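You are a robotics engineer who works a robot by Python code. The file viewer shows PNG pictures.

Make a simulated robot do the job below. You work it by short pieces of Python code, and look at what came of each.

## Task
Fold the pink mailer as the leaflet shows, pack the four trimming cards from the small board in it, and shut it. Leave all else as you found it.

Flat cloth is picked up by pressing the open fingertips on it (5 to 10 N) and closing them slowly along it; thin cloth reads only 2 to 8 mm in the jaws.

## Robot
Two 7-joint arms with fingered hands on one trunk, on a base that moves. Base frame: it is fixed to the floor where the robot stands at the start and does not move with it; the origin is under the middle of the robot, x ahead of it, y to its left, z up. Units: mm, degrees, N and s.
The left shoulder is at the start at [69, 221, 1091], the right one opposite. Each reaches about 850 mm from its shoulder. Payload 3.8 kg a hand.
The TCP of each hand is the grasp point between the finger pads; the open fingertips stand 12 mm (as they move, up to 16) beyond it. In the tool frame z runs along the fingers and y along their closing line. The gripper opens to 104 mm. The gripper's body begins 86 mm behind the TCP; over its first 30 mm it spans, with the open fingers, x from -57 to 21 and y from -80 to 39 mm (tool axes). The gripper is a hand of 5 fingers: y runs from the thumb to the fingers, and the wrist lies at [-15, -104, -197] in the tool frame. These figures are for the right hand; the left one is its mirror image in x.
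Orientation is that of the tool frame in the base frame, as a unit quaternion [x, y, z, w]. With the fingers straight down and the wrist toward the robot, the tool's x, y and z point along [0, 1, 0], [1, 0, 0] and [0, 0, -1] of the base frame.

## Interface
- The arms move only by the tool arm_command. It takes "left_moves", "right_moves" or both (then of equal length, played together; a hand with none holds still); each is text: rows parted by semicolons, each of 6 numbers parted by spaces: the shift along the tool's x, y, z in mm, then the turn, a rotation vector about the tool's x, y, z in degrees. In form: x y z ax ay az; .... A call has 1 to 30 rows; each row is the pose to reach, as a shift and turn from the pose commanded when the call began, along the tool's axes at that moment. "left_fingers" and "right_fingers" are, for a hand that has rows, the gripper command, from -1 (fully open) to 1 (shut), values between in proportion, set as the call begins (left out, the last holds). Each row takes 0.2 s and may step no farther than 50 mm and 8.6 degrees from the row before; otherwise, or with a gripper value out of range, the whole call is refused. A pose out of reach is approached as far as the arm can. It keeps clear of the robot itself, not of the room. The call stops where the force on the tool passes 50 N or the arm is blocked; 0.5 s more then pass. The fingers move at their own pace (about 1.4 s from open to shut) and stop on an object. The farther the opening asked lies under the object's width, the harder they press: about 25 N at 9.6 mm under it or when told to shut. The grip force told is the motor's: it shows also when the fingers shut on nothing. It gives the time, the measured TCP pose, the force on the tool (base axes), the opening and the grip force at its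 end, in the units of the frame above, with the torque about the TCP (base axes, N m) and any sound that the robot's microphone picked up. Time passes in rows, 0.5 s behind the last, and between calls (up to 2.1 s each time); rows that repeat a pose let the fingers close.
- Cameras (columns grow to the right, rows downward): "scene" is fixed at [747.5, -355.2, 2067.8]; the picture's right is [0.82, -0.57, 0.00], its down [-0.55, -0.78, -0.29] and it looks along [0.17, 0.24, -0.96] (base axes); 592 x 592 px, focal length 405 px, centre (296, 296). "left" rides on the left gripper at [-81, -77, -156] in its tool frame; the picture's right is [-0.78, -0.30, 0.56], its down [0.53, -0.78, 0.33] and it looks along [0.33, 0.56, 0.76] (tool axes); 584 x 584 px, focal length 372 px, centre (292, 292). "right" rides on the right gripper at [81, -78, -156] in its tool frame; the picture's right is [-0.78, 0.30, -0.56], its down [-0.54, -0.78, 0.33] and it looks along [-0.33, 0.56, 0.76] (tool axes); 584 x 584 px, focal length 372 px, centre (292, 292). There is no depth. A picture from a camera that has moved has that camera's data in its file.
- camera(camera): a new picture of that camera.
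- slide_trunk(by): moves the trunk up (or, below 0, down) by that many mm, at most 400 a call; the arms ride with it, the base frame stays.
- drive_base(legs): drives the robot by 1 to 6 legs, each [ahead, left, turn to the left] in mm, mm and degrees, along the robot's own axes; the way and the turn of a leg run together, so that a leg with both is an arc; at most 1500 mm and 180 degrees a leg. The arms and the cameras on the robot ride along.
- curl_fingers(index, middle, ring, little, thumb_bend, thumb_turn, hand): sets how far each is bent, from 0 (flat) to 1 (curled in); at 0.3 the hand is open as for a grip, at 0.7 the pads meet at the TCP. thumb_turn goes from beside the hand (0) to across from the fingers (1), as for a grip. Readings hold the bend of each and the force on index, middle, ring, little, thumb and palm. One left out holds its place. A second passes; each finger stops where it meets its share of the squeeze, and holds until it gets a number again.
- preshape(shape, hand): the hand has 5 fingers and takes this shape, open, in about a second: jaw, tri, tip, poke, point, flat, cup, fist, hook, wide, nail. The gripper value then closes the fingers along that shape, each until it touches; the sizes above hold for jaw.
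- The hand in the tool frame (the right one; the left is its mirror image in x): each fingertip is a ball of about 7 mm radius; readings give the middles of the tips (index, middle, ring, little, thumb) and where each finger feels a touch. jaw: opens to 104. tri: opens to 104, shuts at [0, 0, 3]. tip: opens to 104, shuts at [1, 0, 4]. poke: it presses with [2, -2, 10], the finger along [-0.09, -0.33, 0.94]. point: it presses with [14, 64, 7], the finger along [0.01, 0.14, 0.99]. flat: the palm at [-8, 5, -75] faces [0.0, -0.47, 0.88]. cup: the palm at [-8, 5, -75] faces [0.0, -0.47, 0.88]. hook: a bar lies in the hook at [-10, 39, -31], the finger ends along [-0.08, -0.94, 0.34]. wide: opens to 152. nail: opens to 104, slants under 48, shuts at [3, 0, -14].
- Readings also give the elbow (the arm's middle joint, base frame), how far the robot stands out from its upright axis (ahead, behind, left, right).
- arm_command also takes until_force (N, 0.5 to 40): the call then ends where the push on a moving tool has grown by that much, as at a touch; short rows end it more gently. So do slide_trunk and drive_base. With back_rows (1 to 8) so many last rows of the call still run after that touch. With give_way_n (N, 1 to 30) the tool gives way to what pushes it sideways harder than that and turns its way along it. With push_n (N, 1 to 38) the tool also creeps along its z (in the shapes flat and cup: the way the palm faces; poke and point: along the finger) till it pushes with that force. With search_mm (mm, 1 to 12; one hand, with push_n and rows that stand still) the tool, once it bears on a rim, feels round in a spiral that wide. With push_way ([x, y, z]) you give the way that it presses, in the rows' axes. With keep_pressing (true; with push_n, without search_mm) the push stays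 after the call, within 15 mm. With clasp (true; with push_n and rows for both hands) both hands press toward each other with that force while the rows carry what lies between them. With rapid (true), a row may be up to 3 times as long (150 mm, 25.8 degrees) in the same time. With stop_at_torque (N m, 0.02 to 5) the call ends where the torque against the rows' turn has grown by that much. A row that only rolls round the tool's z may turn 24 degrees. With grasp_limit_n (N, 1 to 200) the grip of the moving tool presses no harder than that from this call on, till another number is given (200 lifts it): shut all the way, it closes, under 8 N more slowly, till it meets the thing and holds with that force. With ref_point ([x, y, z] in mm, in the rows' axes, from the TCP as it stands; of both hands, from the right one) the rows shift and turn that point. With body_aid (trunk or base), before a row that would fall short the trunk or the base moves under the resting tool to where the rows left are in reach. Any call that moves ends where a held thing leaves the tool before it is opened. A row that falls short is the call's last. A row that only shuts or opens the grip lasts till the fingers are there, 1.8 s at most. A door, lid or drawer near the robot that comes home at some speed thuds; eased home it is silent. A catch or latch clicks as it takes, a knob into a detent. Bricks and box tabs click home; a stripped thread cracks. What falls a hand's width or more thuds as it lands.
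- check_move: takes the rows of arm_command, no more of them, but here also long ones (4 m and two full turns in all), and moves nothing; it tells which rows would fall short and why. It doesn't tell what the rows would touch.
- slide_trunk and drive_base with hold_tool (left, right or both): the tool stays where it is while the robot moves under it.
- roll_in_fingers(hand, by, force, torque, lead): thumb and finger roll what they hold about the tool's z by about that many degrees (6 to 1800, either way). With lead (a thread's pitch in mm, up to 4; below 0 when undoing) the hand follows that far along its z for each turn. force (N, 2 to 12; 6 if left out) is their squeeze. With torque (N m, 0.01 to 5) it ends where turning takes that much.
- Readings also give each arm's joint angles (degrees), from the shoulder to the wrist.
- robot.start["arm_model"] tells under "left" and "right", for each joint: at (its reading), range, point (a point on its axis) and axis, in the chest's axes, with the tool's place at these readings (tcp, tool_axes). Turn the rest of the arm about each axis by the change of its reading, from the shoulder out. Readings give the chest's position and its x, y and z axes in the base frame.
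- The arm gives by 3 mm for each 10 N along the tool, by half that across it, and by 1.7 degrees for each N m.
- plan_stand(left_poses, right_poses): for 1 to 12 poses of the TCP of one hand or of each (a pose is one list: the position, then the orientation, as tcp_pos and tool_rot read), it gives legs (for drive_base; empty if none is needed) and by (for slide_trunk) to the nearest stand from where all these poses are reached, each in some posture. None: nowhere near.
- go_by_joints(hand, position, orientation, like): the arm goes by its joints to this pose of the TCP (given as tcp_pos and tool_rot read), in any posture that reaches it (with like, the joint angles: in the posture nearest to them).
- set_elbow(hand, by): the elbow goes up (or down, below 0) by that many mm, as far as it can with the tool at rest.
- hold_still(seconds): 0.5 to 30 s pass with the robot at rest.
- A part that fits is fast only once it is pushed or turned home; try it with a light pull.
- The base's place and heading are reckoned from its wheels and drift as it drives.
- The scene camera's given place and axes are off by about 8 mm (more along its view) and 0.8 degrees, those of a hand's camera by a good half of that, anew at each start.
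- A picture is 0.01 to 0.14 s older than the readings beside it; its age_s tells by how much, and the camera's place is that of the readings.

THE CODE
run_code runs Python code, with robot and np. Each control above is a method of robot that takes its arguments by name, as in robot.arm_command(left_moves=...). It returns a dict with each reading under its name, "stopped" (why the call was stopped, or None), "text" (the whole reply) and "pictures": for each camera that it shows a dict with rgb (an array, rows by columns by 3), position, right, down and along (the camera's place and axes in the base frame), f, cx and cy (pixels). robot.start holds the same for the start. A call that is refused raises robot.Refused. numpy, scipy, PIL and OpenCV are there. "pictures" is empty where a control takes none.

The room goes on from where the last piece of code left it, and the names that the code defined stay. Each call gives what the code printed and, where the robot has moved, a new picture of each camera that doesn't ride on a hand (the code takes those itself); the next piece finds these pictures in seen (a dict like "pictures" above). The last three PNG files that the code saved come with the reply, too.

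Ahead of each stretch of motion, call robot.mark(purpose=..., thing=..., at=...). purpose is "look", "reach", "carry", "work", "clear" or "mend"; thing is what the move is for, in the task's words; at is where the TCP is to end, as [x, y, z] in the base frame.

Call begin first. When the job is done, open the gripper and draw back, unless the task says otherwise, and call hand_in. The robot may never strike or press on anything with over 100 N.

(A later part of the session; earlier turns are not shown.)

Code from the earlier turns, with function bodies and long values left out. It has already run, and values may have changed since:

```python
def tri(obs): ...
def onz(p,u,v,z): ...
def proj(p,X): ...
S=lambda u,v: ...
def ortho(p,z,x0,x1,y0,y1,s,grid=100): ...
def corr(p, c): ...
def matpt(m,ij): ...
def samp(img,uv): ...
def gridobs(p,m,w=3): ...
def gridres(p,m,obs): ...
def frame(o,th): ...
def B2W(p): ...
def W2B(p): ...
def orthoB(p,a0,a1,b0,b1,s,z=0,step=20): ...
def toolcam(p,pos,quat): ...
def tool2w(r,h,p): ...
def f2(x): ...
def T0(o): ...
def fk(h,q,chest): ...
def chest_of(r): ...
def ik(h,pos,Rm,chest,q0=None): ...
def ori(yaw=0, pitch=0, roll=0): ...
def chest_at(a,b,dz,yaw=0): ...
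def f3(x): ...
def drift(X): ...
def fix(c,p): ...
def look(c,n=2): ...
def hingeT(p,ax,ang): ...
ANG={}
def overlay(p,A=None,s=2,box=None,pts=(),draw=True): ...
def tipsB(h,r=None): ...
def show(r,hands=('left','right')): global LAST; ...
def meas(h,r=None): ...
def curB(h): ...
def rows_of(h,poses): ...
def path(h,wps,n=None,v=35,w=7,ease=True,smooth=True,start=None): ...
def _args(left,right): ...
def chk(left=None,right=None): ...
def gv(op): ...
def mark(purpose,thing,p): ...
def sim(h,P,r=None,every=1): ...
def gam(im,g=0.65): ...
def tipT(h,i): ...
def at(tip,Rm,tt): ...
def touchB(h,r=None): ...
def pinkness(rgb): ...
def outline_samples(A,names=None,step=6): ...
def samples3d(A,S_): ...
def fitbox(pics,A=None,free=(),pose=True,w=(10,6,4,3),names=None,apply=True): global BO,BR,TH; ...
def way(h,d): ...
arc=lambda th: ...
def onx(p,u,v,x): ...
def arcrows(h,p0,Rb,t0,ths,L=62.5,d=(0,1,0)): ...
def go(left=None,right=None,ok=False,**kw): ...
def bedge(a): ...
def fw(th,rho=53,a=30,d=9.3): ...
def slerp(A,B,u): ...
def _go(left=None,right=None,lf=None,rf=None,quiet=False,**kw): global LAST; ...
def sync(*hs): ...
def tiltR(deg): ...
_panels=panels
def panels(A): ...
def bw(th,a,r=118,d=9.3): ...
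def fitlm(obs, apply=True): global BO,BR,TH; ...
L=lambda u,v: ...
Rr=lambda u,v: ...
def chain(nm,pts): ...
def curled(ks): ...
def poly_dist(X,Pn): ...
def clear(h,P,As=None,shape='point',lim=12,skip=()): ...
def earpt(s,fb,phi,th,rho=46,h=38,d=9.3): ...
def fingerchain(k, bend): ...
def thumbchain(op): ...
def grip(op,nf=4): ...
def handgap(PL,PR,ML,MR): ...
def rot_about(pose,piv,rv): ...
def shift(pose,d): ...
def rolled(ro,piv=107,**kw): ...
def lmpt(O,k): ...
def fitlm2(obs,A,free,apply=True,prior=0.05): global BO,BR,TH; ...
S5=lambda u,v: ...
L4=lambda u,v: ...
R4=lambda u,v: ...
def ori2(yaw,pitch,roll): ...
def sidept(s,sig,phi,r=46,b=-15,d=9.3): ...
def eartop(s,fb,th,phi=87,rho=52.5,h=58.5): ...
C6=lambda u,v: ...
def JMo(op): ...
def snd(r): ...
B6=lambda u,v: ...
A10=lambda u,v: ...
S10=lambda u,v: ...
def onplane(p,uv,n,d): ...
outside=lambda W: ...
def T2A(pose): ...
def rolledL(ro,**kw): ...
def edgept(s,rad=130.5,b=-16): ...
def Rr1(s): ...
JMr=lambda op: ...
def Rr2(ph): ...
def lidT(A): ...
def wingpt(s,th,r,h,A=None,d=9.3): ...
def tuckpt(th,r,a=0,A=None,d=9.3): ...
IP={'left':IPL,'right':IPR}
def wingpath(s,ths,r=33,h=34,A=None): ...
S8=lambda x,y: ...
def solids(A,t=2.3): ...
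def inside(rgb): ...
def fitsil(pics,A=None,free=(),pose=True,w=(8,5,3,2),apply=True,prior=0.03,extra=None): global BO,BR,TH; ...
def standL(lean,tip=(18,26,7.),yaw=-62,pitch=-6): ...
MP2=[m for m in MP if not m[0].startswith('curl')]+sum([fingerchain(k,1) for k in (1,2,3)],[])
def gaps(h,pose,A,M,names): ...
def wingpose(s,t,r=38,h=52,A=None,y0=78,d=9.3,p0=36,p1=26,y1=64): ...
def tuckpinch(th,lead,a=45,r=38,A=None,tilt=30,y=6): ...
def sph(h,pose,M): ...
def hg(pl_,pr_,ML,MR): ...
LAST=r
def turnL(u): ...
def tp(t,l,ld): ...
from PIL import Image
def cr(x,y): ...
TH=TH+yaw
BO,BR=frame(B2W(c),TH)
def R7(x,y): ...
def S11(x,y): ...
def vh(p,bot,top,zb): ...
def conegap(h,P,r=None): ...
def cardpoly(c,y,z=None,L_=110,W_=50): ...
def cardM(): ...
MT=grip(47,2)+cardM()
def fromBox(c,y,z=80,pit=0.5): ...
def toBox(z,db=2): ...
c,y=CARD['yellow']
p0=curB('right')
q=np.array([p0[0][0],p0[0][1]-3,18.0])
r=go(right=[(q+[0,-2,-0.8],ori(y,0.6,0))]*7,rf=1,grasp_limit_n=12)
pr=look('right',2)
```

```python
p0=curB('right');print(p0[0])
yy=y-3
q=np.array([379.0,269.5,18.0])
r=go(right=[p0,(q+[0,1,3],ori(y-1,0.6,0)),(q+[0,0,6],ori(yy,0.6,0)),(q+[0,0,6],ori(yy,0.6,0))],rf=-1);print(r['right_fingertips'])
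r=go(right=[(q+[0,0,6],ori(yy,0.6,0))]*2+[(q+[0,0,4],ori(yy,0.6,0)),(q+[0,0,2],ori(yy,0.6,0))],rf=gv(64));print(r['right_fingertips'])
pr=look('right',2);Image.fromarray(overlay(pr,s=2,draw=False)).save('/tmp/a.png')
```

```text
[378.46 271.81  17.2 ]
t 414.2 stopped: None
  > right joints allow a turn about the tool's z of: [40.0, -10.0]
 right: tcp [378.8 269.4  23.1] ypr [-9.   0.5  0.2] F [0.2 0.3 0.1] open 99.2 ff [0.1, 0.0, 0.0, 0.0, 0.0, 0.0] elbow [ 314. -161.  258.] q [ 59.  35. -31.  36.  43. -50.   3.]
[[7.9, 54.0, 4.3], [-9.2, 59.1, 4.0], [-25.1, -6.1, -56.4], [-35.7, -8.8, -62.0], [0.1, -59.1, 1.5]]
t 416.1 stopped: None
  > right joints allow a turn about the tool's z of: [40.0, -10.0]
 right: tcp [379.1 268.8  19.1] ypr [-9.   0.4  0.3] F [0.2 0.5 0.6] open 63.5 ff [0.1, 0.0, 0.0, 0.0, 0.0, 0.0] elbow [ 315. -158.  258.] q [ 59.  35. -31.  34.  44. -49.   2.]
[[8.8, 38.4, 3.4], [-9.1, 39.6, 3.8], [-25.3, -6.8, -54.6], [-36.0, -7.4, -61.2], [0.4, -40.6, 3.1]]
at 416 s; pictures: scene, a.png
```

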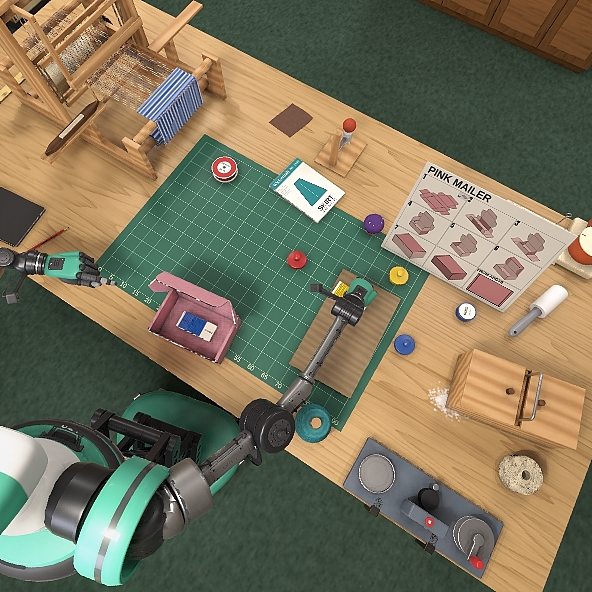

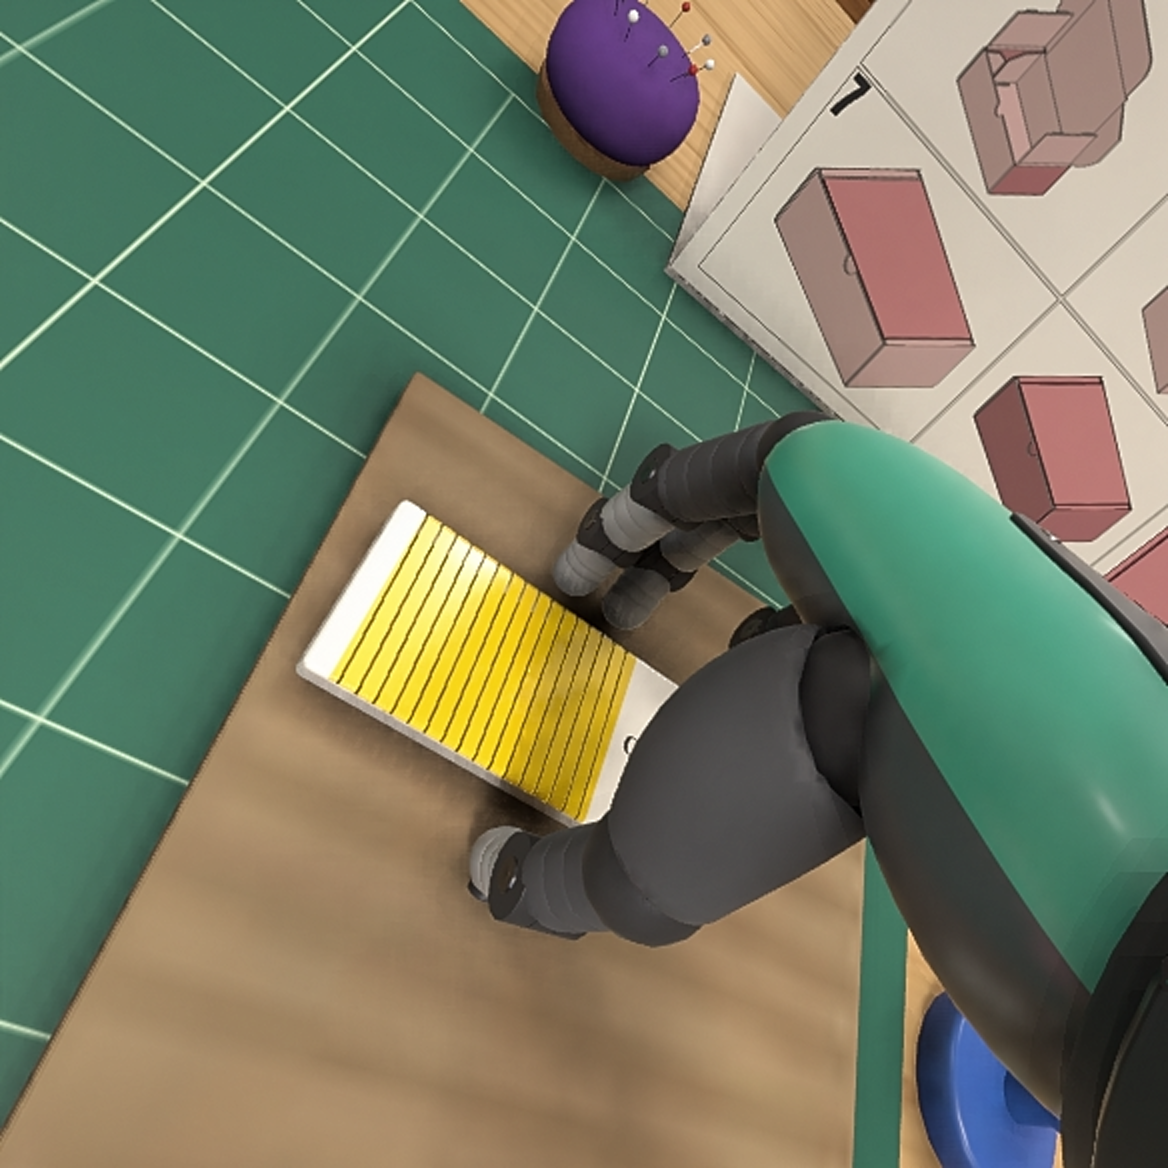

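```python
q=np.array([379.0,270.5,18.0])
r=go(right=[(q,ori(yy,0.5,0))]*7,rf=1,grasp_limit_n=12)
print(r['right_fingertips'],r['right_gripper_force'])
pr=look('right',2);Image.fromarray(overlay(pr,s=2,draw=False)).save('/tmp/a.png')
```

```text
t 418.0 stopped: None
  > right joints allow a turn about the tool's z of: [40.0, -10.0]
  > left_mean force: [-0.11, 0.08, 0.01]
  > right_mean force: [-0.61, -0.04, 2.14]
  > right_touch: [[8.6, 22.6, 4.0], [-9.0, 20.8, 3.5], -, -, [1.2, -29.7, 5.1]]
 right: tcp [377.8 270.   19.7] ypr [-9.   0.3  0.2] F [-0.2 -1.   2.2] open 43.0 ff [6.2, 5.6, 0.1, 0.1, 14.3, 0.0] elbow [ 311. -155.  262.] q [ 60.  34. -31.  33.  44. -49.   2.]
[[8.6, 25.8, 3.9], [-9.3, 25.9, 4.2], [-24.2, -6.7, -62.8], [-35.8, -7.4, -67.0], [-0.1, -33.9, 2.4]] 12.1
at 418 s; pictures: scene, a.png
```

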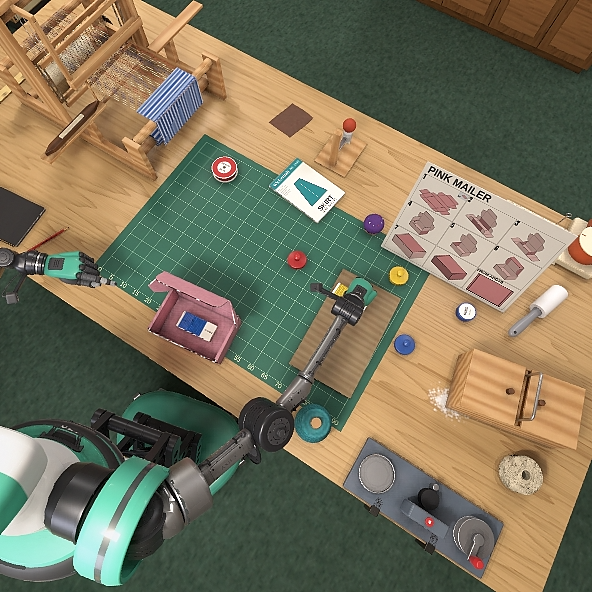

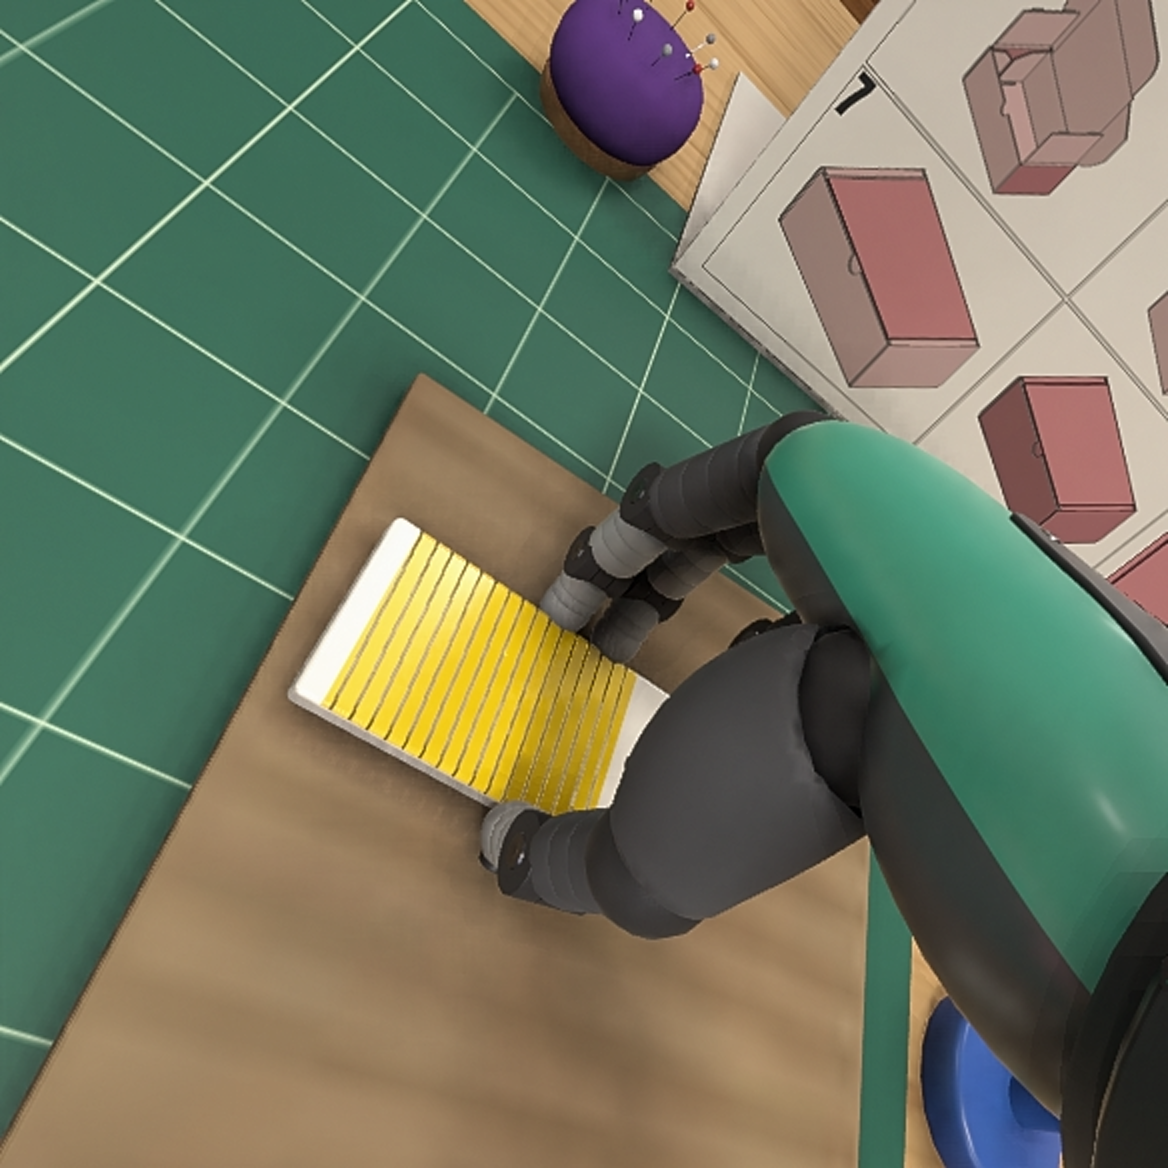

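```python
mark('carry','yellow trimming card',(1,4,39))
PR=toBox(46,4);PR[-2]=shift(PR[-2],(1.5,0,0));PR[-1]=shift(PR[-1],(1.5,0,0));conegap('right',PR);clear('right',PR[-9:],ANG,MT,lim=15);t=chk(right=PR);assert 'every row' in t
r=go(right=PR)
r=go(right=[(np.array([1.5,4,z]),ori(0,0.5,0)) for z in (43,41,39,37,35,33)],until_force=2)
pr=look('right',2);pl=look('left',2);ps=look('scene',2);Image.fromarray(np.hstack([overlay(pl,s=1.6),overlay(pr,s=1.6)])).save('/tmp/a.png')
```

```text
cone gap [80, 75, 64, 60, 60, 68, 80, 98, 119, 135, 139, 158, 161, 125, 91, 75, 72, 74, 77]
1 [222. -17.  96.] low f0T 81 []
2 [190. -41.  97.] low f0T 82 []
3 [155. -44.  97.] low f0T 82 []
4 [114. -43.  97.] low f0T 82 []
5 [ 76. -43.  97.] low f0T 82 []
6 [ 43. -37.  96.] low f0T 82 []
7 [ 15. -15.  93.] low f0T 78 []
8 [ 3.  1. 76.] low f0T 62 ['lid:f0 14']
9 [ 2.  4. 46.] low f0T 32 ['lid:f0 11']
check: every row is in reach
right fingertips at the last pose, as now bent (base frame): [[713.0, 53.0, 928.0], [721.0, 38.0, 928.0], [700.0, 8.0, 993.0], [706.0, -2.0, 998.0], [665.0, 16.0, 928.0]]
t 422.3 stopped: None
  > right joints allow a turn about the tool's z of: [50.0, -240.0]
  > right_touch: [[8.6, 21.4, 3.5], [-9.1, 21.5, 3.6], -, -, [-0.3, -28.0, 3.5]]
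 right: tcp [ 0.9  3.1 49.1] ypr [0.1 0.4 0.4] F [ 0.1  0.2 -0.1] open 42.1 ff [5.4, 6.2, 0.0, 0.1, 11.7, 0.0] elbow [ 305. -238.  160.] q [ 33.  32. -52. 120.  12. -93.  62.]
t 424.1 stopped: stopped in row 6 (right hand): the force on the tool changed by as much as was asked; the commanded pose now lies on the row's line, as far along as the tool got
  > right joints allow a turn about the tool's z of: [40.0, -240.0]
  > stopped in row 6 (right hand): the force on the tool changed by as much as was asked; the commanded pose now lies on the row's line, as far along as the tool got
  > right_touch: [[9.2, 21.6, 3.0], [-8.7, 22.1, 3.7], -, -, [-1.1, -28.6, 3.1]]
 right: tcp [ 1.6  3.5 39. ] ypr [-0.   0.4  0.5] F [ 0.4 -0.1  1.4] open 42.2 ff [5.5, 6.2, 0.0, 0.1, 11.9, 0.0] elbow [ 309. -240.  155.] q [ 32.  32. -52. 120.  11. -91.  62.]
at 424 s; pictures: scene, a.png
```

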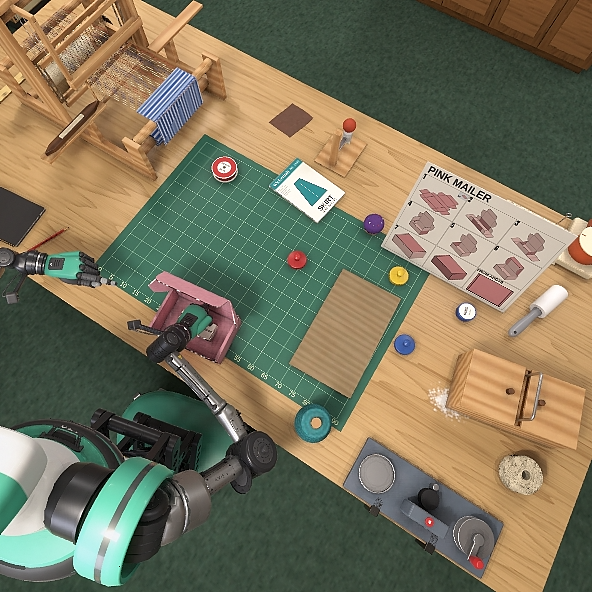

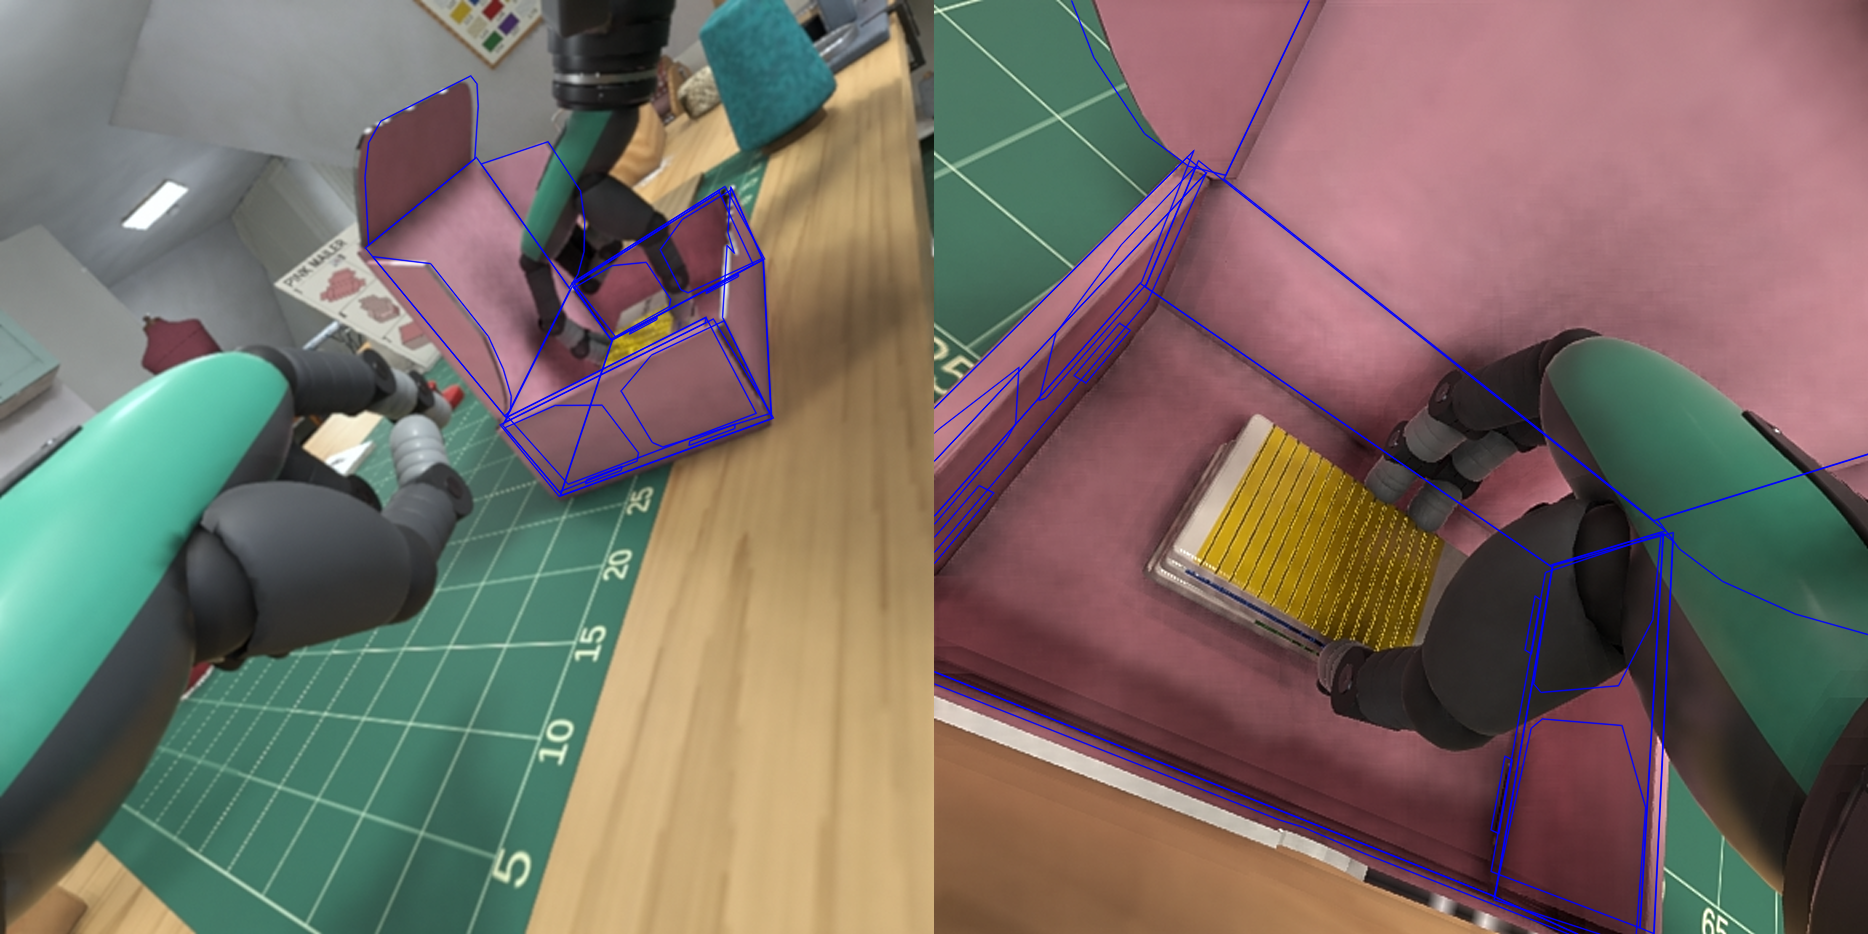

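```python
F0={k:0 for k in ANG};P=_panels(F0)
print('wing',(P['wR'][:,:2]-[97,129.5]).round(1).tolist());print('tuck',P['tuck'][:,:2].round(1).tolist());print('front',P['front'][:,:2].round(1).tolist())
print(IP)
A0=dict(ANG);print(fitsil([ps,pl,pr],ANG,free=('tuck','lid','wL','wR','back'),pose=True,apply=False))
ANG.update(A0);print(ANG,BO,TH)
sh=lambda h:W2B(ik(h,B2W(curB(h)[0]),BR@curB(h)[1],chest_of(LAST),np.array(LAST[h+'_joint angles']))[2][1]).round()
print(sh('left'),sh('right'))
```

```text
wing [[0.0, 1.5], [13.0, 5.5], [28.0, 16.5], [43.0, 35.5], [54.0, 56.5], [54.0, 102.5], [0.0, 123.5]]
tuck [[-93.0, 259.0], [93.0, 259.0], [93.0, 295.0], [87.0, 310.0], [72.0, 317.0], [-72.0, 317.0], [-87.0, 310.0], [-93.0, 295.0]]
front [[-105.0, -67.0], [105.0, -67.0], [105.0, -129.0], [11.0, -129.0], [0.0, -119.0], [-11.0, -129.0], [-105.0, -129.0]]
{'left': array([-14.5,  63. ,   0. ]), 'right': array([14.5, 63. ,  0. ])}
sil [-1.   2.3 -0.2] {'tuck': 46.1, 'lid': 1.5, 'wL': 60.0, 'wR': 41.4, 'back': 88.5} n [344, 170, 20] med 0.31
[-1.04  2.32 -0.19 46.11  1.52 59.96 41.45 88.46]
{'front': 86, 'efL': 90, 'efR': 90, 'tilt': 0, 'piv': 0, 'roll': 0, 'back': 88.89345124961496, 'lid': 0.49033179579586583, 'wL': 56.64120917915686, 'ebL': 90, 'ebR': 90, 'wR': 49.5614227852354, 'lift': 0, 'sR': 90, 'sL': 90, 'iL': 180, 'iR': 180, 'tuck': 45.35415452546343} [689.79  32.22 882.4 ] 30.03768014031781
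[-255. -441.  373.] [ 185. -395.  374.]
at 424 s; pictures: none, as the robot has not moved
```

```python
ANG.update(wL=59,wR=55,tuck=46,lid=1,back=88.5,front=83)
def WP(s,th,tau=None,r=36,h=78,d=9.3,yaw=None,pit=None,A=None):
    A=dict(A or ANG)
    if tau is not None: A['lid']=tau+90-A['back']
    hd='right' if s>0 else 'left'
    yaw=(76 if s>0 else -74) if yaw is None else yaw;pit=(19 if s>0 else 24) if pit is None else pit
    return at(wingpt(s,th,r,h,A,d),ori(yaw,pit,0),IP[hd])
preR=shift(WP(1,50,r=42),(36,2,4));preL=shift(WP(-1,55,r=42),(-22,2,2))
print(preR[0],preL[0],curB('left')[0])
p0=curB('right')
PR=[p0,shift(p0,(0,0,10))]
PR+=path('right',[((3,0,70),ori(0,0,0)),((18,-20,94),ori(3,0,0)),((75,-45,100),ori(14,2,0)),((170,-38,108),ori(38,8,0)),(preR[0]+[0,-12,0],ori(64,16,0)),preR],v=40,w=7.5,start=PR[-1])
print(len(PR));sim('right',PR);conegap('right',PR);clear('right',PR,ANG,grip(64,2),lim=22);chk(right=PR)
sw=[(th,0,np.interp(th,[50,100],[42,35])) for th in (45,55,65,75,85,93,100)]+[(100,t,35) for t in (6,13,20,27,34,41,47,52)]
SR=[WP(1,th,t,r) for th,t,r in sw];SL=[WP(-1,th,t,r) for th,t,r in sw];As=[dict(ANG,wL=max(th,59),wR=max(th,55),lid=t+1.5) for th,t,r in sw]
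sim('right',PR+SR,every=2);conegap('right',PR+SR);sim('left',[preL]+SL,every=3)
clear('right',SR,As,MP2,lim=12);clear('left',SL,As,MP2,lim=12)
```

```text
[228.43  44.78 124.19] [-210.03   40.32  117.1 ] [-280.73   -9.08   97.9 ]
16
1 [ 2.  3. 39.] 0.0 [ 32.  32. -52. 120.  11. -91.  63.] elbow [ 307. -240.  156.] d 364
2 [ 2.  3. 49.] 0.0 [ 33.  32. -52. 120.  12. -93.  62.] elbow [ 306. -237.  158.] d 361
3 [ 4. -2. 75.] 0.0 [ 34.  32. -50. 123.  14. -97.  61.] elbow [ 305. -230.  163.] d 348
4 [ 18. -20.  94.] 0.0 [ 33.  36. -48. 129.  17. -99.  60.] elbow [ 323. -236.  170.] d 320
5 [ 43. -36.  98.] 0.0 [ 29.  44. -44. 136.  22. -93.  56.] elbow [ 361. -258.  184.] d 290
6 [ 75. -45. 100.] 0.0 [ 24.  56. -38. 140.  28. -83.  53.] elbow [ 406. -286.  215.] d 268
7 [104. -44. 102.] 0.0 [ 18.  69. -32. 142.  37. -68.  48.] elbow [ 444. -312.  265.] d 261
8 [133. -43. 104.] 0.0 [ 16.  85. -31. 141.  45. -49.  45.] elbow [ 469. -332.  339.] d 265
9 [159. -40. 107.] 0.0 [ 16.  97. -33. 138.  54. -31.  35.] elbow [ 473. -346.  399.] d 278
10 [180. -34. 110.] 0.0 [ 14. 104. -34. 134.  76. -19.  11.] elbow [ 470. -353.  431.] d 300
11 [201. -16. 115.] 0.0 [ 25. 100. -43. 126. 110. -22. -30.] elbow [ 474. -359.  412.] d 337
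12 [217.   7. 120.] 0.0 [ 29.  96. -44. 117. 126. -31. -51.] elbow [ 474. -350.  390.] d 377
13 [227.  26. 124.] 0.0 [ 31.  90. -43. 108. 131. -40. -62.] elbow [ 473. -337.  366.] d 412
14 [228.  35. 124.] 0.0 [ 32.  85. -41. 102. 133. -48. -68.] elbow [ 468. -325.  346.] d 436
15 [228.  41. 124.] 0.0 [ 34.  81. -41.  97. 133. -55. -73.] elbow [ 463. -312.  328.] d 456
16 [228.  45. 124.] 0.0 [ 36.  77. -41.  92. 133. -62. -77.] elbow [ 456. -301.  314.] d 473
cone gap [83, 82, 78, 74, 82, 113, 155, 177, 155, 130, 108, 99, 98, 96, 98, 96]
1 [ 2.  3. 39.] low f1T 25 ['back:f1 10', 'lid:f0 8']
2 [ 2.  3. 49.] low f1T 35 ['back:f1 13', 'lid:f0 8']
3 [ 4. -2. 75.] low f0T 61 ['lid:f1 14']
4 [ 18. -20.  94.] low f0T 80 []
5 [ 43. -36.  98.] low f1T 85 []
6 [ 75. -45. 100.] low f1T 88 []
7 [104. -44. 102.] low thT 89 []
8 [133. -43. 104.] low thT 90 ['wR:f1 14']
9 [159. -40. 107.] low thT 91 ['wR:f1 19']
10 [180. -34. 110.] low thT 93 []
11 [201. -16. 115.] low thT 97 []
12 [217.   7. 120.] low thT 101 []
13 [227.  26. 124.] low thT 103 []
14 [228.  35. 124.] low thT 103 []
15 [228.  41. 124.] low thT 102 []
16 [228.  45. 124.] low thT 101 []
check: every row is in reach
right fingertips at the last pose, as now bent (base frame): [[828.0, -120.0, 1012.0], [845.0, -115.0, 1012.0], [875.0, -160.0, 1068.0], [887.0, -159.0, 1072.0], [851.0, -172.0, 994.0]]
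1 [ 2.  3. 39.] 0.0 [ 32.  32. -52. 120.  11. -91.  63.] elbow [ 307. -240.  156.] d 364
3 [ 4. -2. 75.] 0.0 [ 34.  32. -50. 123.  14. -97.  61.] elbow [ 305. -230.  163.] d 348
5 [ 43. -36.  98.] 0.0 [ 29.  44. -44. 136.  22. -93.  56.] elbow [ 361. -258.  184.] d 290
7 [104. -44. 102.] 0.0 [ 18.  69. -32. 142.  37. -68.  48.] elbow [ 444. -312.  265.] d 261
9 [159. -40. 107.] 0.0 [ 16.  97. -33. 138.  54. -31.  35.] elbow [ 473. -346.  399.] d 278
11 [201. -16. 115.] 0.0 [ 25. 100. -43. 126. 110. -22. -30.] elbow [ 474. -359.  412.] d 337
13 [227.  26. 124.] 0.0 [ 31.  90. -43. 108. 131. -40. -62.] elbow [ 473. -337.  366.] d 412
15 [228.  41. 124.] 0.0 [ 34.  81. -41.  97. 133. -55. -73.] elbow [ 463. -312.  328.] d 456
17 [195.  45. 120.] 0.0 [ 37.  74. -42.  96. 129. -58. -72.] elbow [ 452. -293.  305.] d 461
19 [184.  36. 120.] 0.0 [ 37.  75. -42.  99. 129. -56. -71.] elbow [ 454. -298.  309.] d 449
21 [171.  32. 120.] 0.0 [ 37.  75. -43. 101. 127. -54. -69.] elbow [ 454. -297.  308.] d 441
23 [161.  32. 120.] 0.0 [ 37.  74. -43. 102. 126. -53. -67.] elbow [ 452. -294.  305.] d 438
25 [161.  16. 110.] 0.0 [ 34.  77. -43. 105. 128. -50. -69.] elbow [ 458. -305.  314.] d 425
27 [161.   1.  95.] 0.0 [ 31.  80. -44. 107. 130. -47. -73.] elbow [ 462. -314.  320.] d 416
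29 [161. -10.  77.] 0.0 [ 28.  81. -45. 108. 132. -44. -76.] elbow [ 463. -318.  322.] d 412
31 [161. -15.  62.] 0.0 [ 26.  80. -46. 108. 133. -43. -78.] elbow [ 463. -320.  318.] d 413
cone gap [83, 82, 78, 74, 82, 113, 155, 177, 155, 130, 108, 99, 98, 96, 98, 96, 99, 100, 101, 101, 102, 102, 102, 101, 95, 87, 79, 72, 64, 57, 52]
1 [-210.   40.  117.] 0.0 [ 38.  43. -32.  90. 105. -68. -62.] elbow [-458. -311.  206.] d 480
4 [-182.   34.  115.] 0.0 [ 38.  42. -34.  94. 102. -65. -58.] elbow [-453. -309.  201.] d 468
7 [-164.   30.  115.] 0.0 [ 37.  41. -35.  96. 100. -63. -56.] elbow [-450. -308.  198.] d 461
10 [-159.   14.  105.] 0.0 [ 34.  43. -35.  99. 100. -61. -56.] elbow [-455. -322.  195.] d 447
13 [-159.   -7.   81.] 0.0 [ 29.  45. -34. 102. 100. -59. -58.] elbow [-461. -342.  189.] d 436
16 [-159.  -17.   56.] 0.0 [ 26.  45. -34. 102. 100. -57. -61.] elbow [-461. -354.  183.] d 436
1 [195.  45. 120.] low th 132 ['wR:idxT 7']
2 [190.  40. 120.] low th 132 ['wR:idxT -1']
3 [184.  36. 120.] low th 132 ['wR:idxT -1']
4 [177.  34. 120.] low th 132 ['wR:idxT -1']
5 [171.  32. 120.] low th 132 ['wR:idxT -1']
6 [166.  32. 120.] low th 132 ['wR:idxT -1']
7 [161.  32. 120.] low th 132 ['wR:idxT -1']
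8 [161.  24. 116.] low th 128 ['wR:idxT -1']
9 [161.  16. 110.] low th 122 ['wR:idxT -1']
10 [161.   8. 103.] low th 115 ['wR:idxT -1']
11 [161.   1.  95.] low th 108 ['wR:idxT -1']
12 [161.  -5.  86.] low th 99 ['wR:idxT -1']
13 [161. -10.  77.] low th 90 ['wR:idxT -1']
14 [161. -13.  69.] low th 81 ['wR:idxT -1']
15 [161. -15.  62.] low th 74 ['wR:idxT -1']
1 [-193.   44.  115.] low th 127 ['wL:idxT 10']
2 [-188.   38.  115.] low th 127 ['wL:idxT 2']
3 [-182.   34.  115.] low th 127 ['wL:idxT -0']
4 [-175.   32.  115.] low th 127 ['wL:idxT -1']
5 [-169.   31.  115.] low th 127 ['wL:idxT -1']
6 [-164.   30.  115.] low th 127 ['wL:idxT -1']
7 [-159.   31.  115.] low th 127 ['wL:idxT -1']
8 [-159.   23.  111.] low th 123 ['wL:idxT -1']
9 [-159.   14.  105.] low th 117 ['wL:idxT -1']
10 [-159.    6.   98.] low th 110 ['wL:idxT -1']
11 [-159.   -1.   90.] low th 102 ['wL:idxT -1']
12 [-159.   -7.   81.] low th 93 ['wL:idxT -1']
13 [-159.  -12.   72.] low th 84 ['wL:idxT -1']
14 [-159.  -15.   64.] low th 76 ['wL:idxT -1']
15 [-159.  -17.   56.] low th 69 ['wL:idxT -1']
at 424 s; pictures: scene
```

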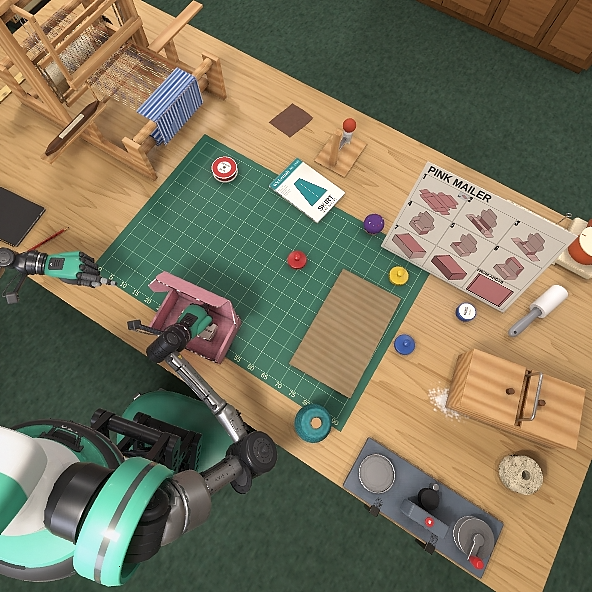

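```python
l0=curB('left')
PL=[l0]*7+path('left',[preL],n=len(PR)-7)
handgap(PL,PR,MP2,grip(64,2));clear('left',PL[-3:],ANG,MP2,lim=40);t=chk(left=PL,right=PR);assert 'every row' in t
mark('reach','lid wings of the pink mailer',preR[0])
r=go(left=PL,right=PR,rf=gv(62),grasp_limit_n=200)
r=show(robot.preshape(shape='point',hand='right'));print(r['right_fingertips'],r['right_bend'])
ps=look('scene',4);pl=look('left',2);pr=look('right',2)
Image.fromarray(overlay(ps,s=8,box=(110,230,300,390))).save('/tmp/a.png')
Image.fromarray(np.hstack([overlay(pl,s=1.6),overlay(pr,s=1.6)])).save('/tmp/c.png')
```

```text
hands: ['idxT-camT 145', 'idxT-camT 149', 'idx-camT 165', 'idx-camT 197', 'idx-camT 236', 'idxT-f0 264', 'idxT-f0 289', 'idxT-f0 307', 'idxT-f0 322', 'idxT-f0 333', 'idxT-f0 342', 'idxT-f0 348', 'idxT-f0 347', 'idxT-f0 340', 'idxT-f0T 332', 'idxT-f0T 324']
1 [-224.   31.  113.] low th 125 ['wL:idxT 32']
2 [-217.   36.  115.] low th 127 ['wL:idxT 26']
3 [-210.   40.  117.] low th 129 ['wL:idxT 22']
check: every row is in reach
left fingertips at the last pose, as now bent (base frame): [[651.0, 184.0, 1024.0], [606.0, 262.0, 1048.0], [613.0, 276.0, 1052.0], [620.0, 286.0, 1056.0], [620.0, 209.0, 1036.0]]
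right fingertips at the last pose, as now bent (base frame): [[828.0, -120.0, 1012.0], [845.0, -115.0, 1012.0], [875.0, -160.0, 1068.0], [887.0, -159.0, 1072.0], [851.0, -172.0, 994.0]]
t 428.9 stopped: None
  > left joints allow a turn about the tool's z of: [130.0, -200.0]
  > right joints allow a turn about the tool's z of: [40.0, -120.0]
 left: tcp [-209.    41.9  116.8] ypr [-74.1  23.9   0. ] F [-0.2 -0.3 -0.1] open 0.0 ff [0.0, 0.1, 0.0, 0.1, 0.0, 0.1] elbow [-460. -308.  208.] q [ 39.  44. -33.  90. 105. -68. -62.]
 right: tcp [228.8  44.5 125.4] ypr [76.3 19.  -0. ] F [ 0.1  0.8 -0.8] open 62.3 ff [0.0, 0.1, 0.1, 0.0, 0.0, 0.1] elbow [ 455. -302.  304.] q [ 31.  75. -33.  92. 130. -64. -75.]
t 430.5 stopped: None
 left: tcp [-209.3   41.4  116.9] ypr [-74.   24.1  -0.1] F [ 0.4 -0.   0.3] open 0.0 ff [0.0, 0.0, 0.1, 0.0, 0.0, 0.0] elbow [-459. -311.  204.] q [ 39.  44. -33.  90. 105. -68. -62.]
 right: tcp [228.8  44.  125.6] ypr [76.  18.7  0. ] F [ 0.1 -0.3 -0.1] open 0.0 ff [0.0, 0.1, 0.1, 0.0, 0.0, 0.0] elbow [ 455. -302.  304.] q [ 31.  75. -33.  92. 130. -63. -74.]
[[13.3, 62.9, -0.8], [-9.5, -7.9, -52.9], [-25.5, -10.0, -58.9], [-36.9, -9.7, -61.6], [18.2, 34.3, -27.8]] [0.28, 0.96, 0.98, 0.96, 0.97, 0.58]
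at 430 s; pictures: scene, a.png, c.png
```

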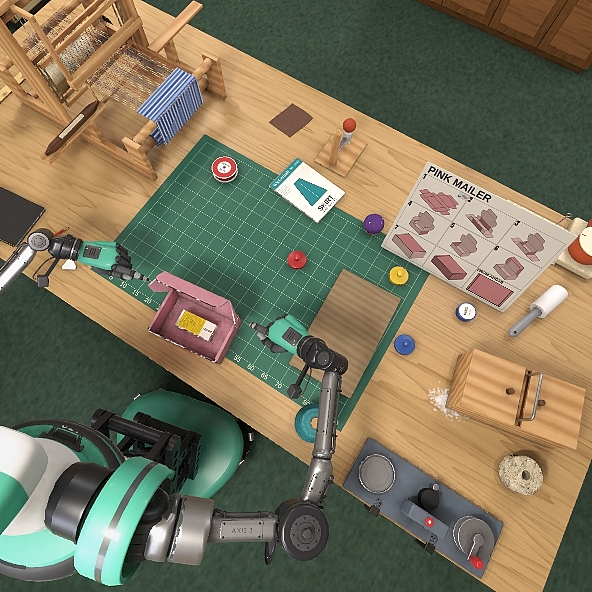

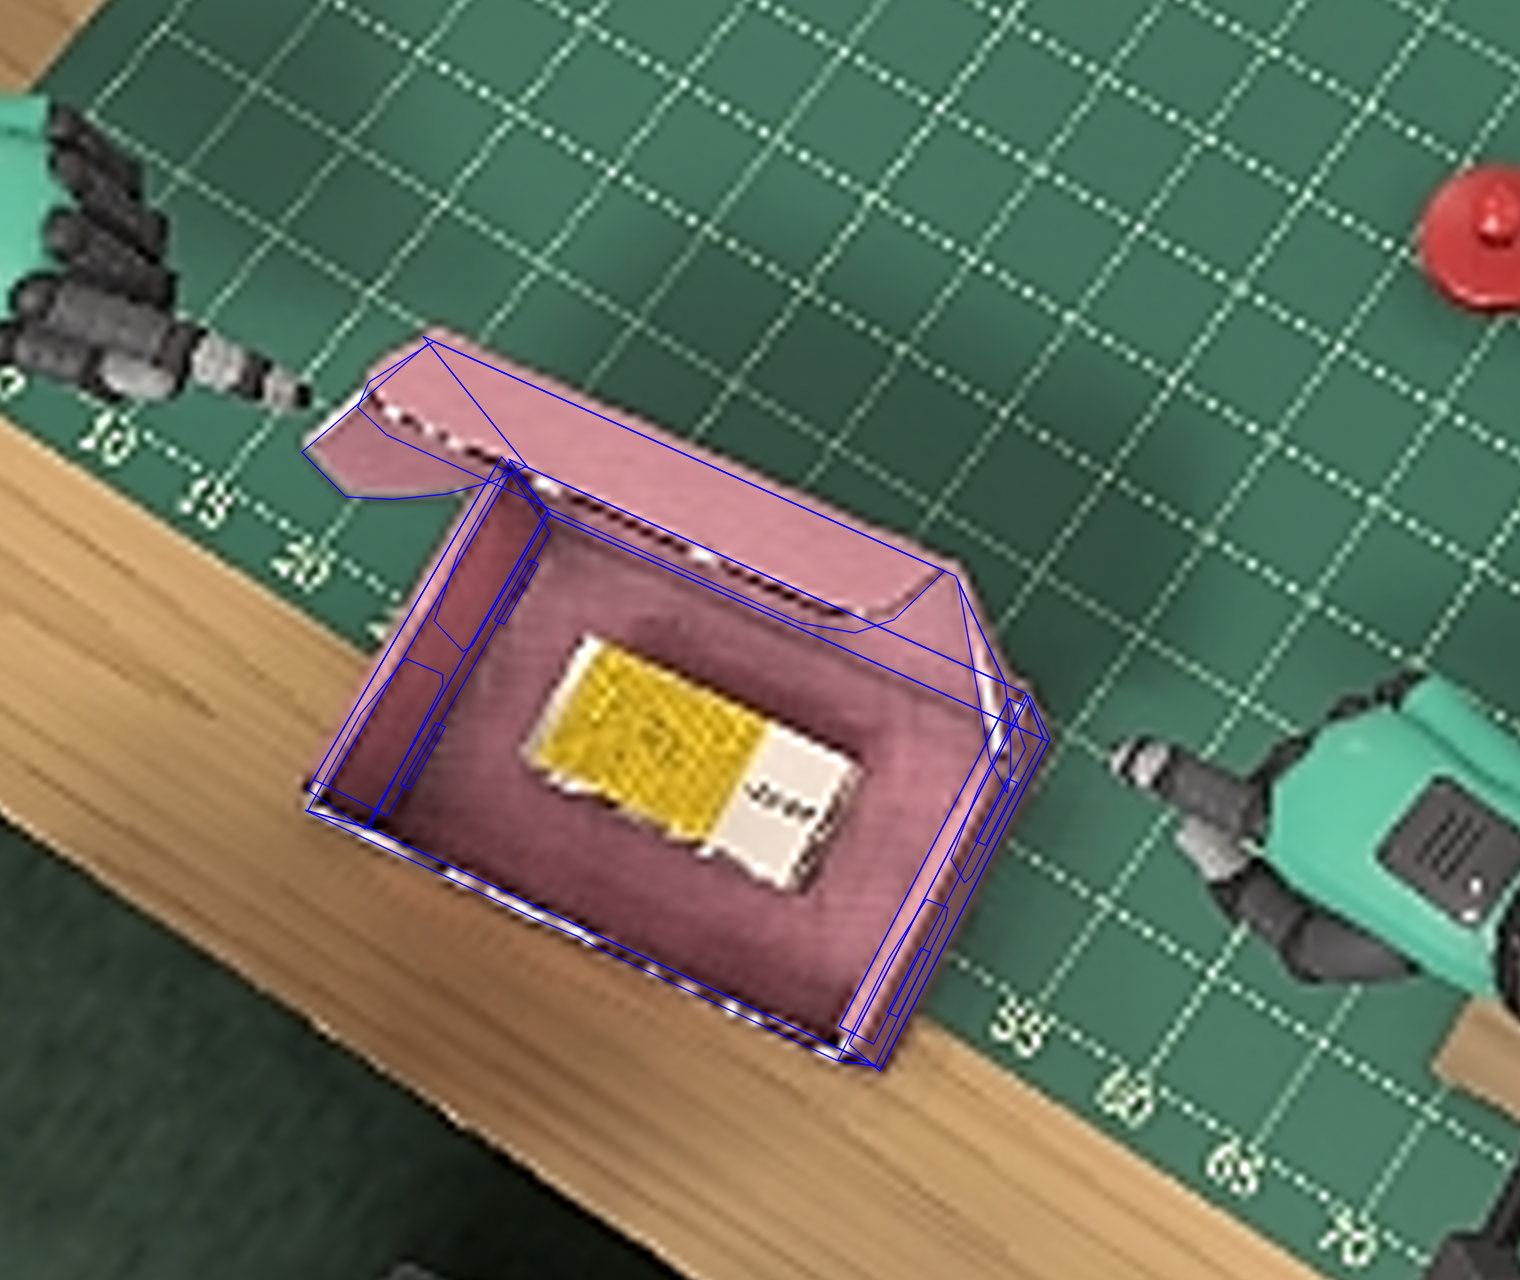

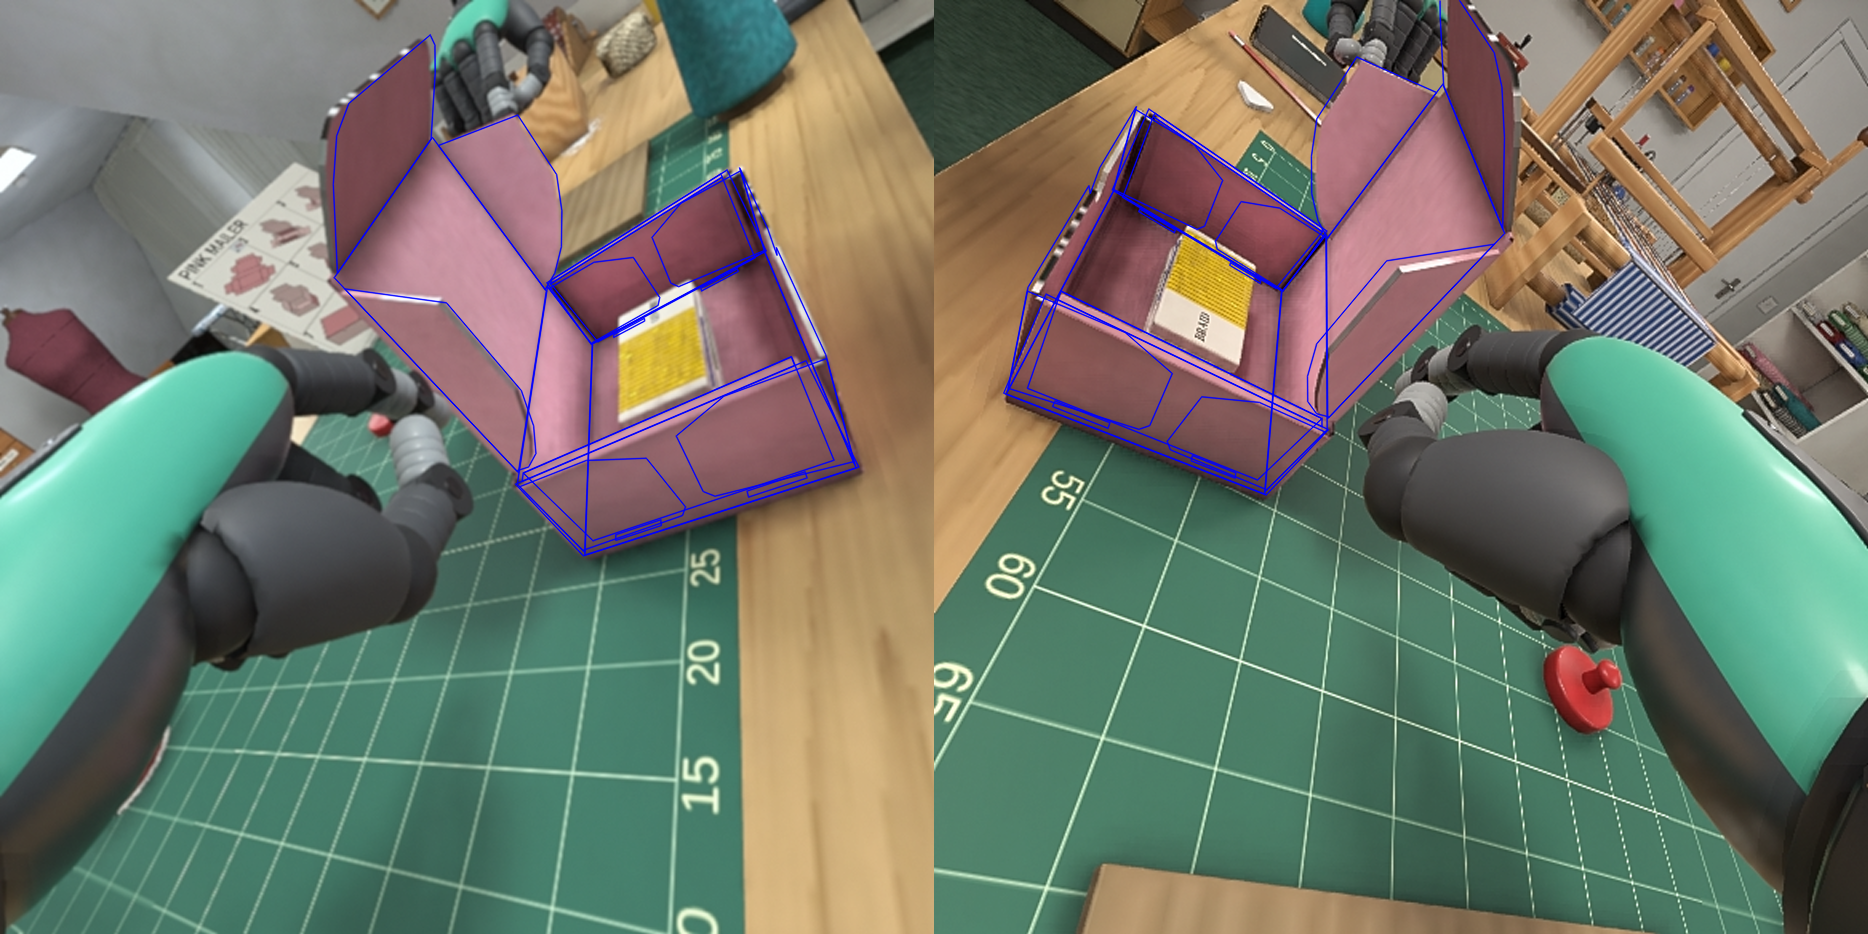

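```python
print(fitsil([ps,pl,pr],ANG,free=('tuck','lid','wL','wR','back'),pose=True))
print(ANG,BO,TH)
Image.fromarray(overlay(pl,s=4,box=(180,10,560,370))).save('/tmp/a.png')
Image.fromarray(overlay(pr,s=4,box=(30,0,410,360))).save('/tmp/b.png')
```

```text
sil [1.  1.9 0.2] {'tuck': 44.0, 'lid': 1.1, 'wL': 54.4, 'wR': 54.8, 'back': 88.5} n [334, 255, 217] med 0.65
[ 1.04  1.87  0.18 43.98  1.15 54.37 54.75 88.46]
{'front': 83, 'efL': 90, 'efR': 90, 'tilt': 0, 'piv': 0, 'roll': 0, 'back': 88.46197238664617, 'lid': 1.1481042985231307, 'wL': 54.36885989811512, 'ebL': 90, 'ebR': 90, 'wR': 54.750227002819955, 'lift': 0, 'sR': 90, 'sL': 90, 'iL': 180, 'iR': 180, 'tuck': 43.984817168704176} [691.93  32.25 882.4 ] 30.21548351928633
at 430 s; pictures: a.png, b.png
```

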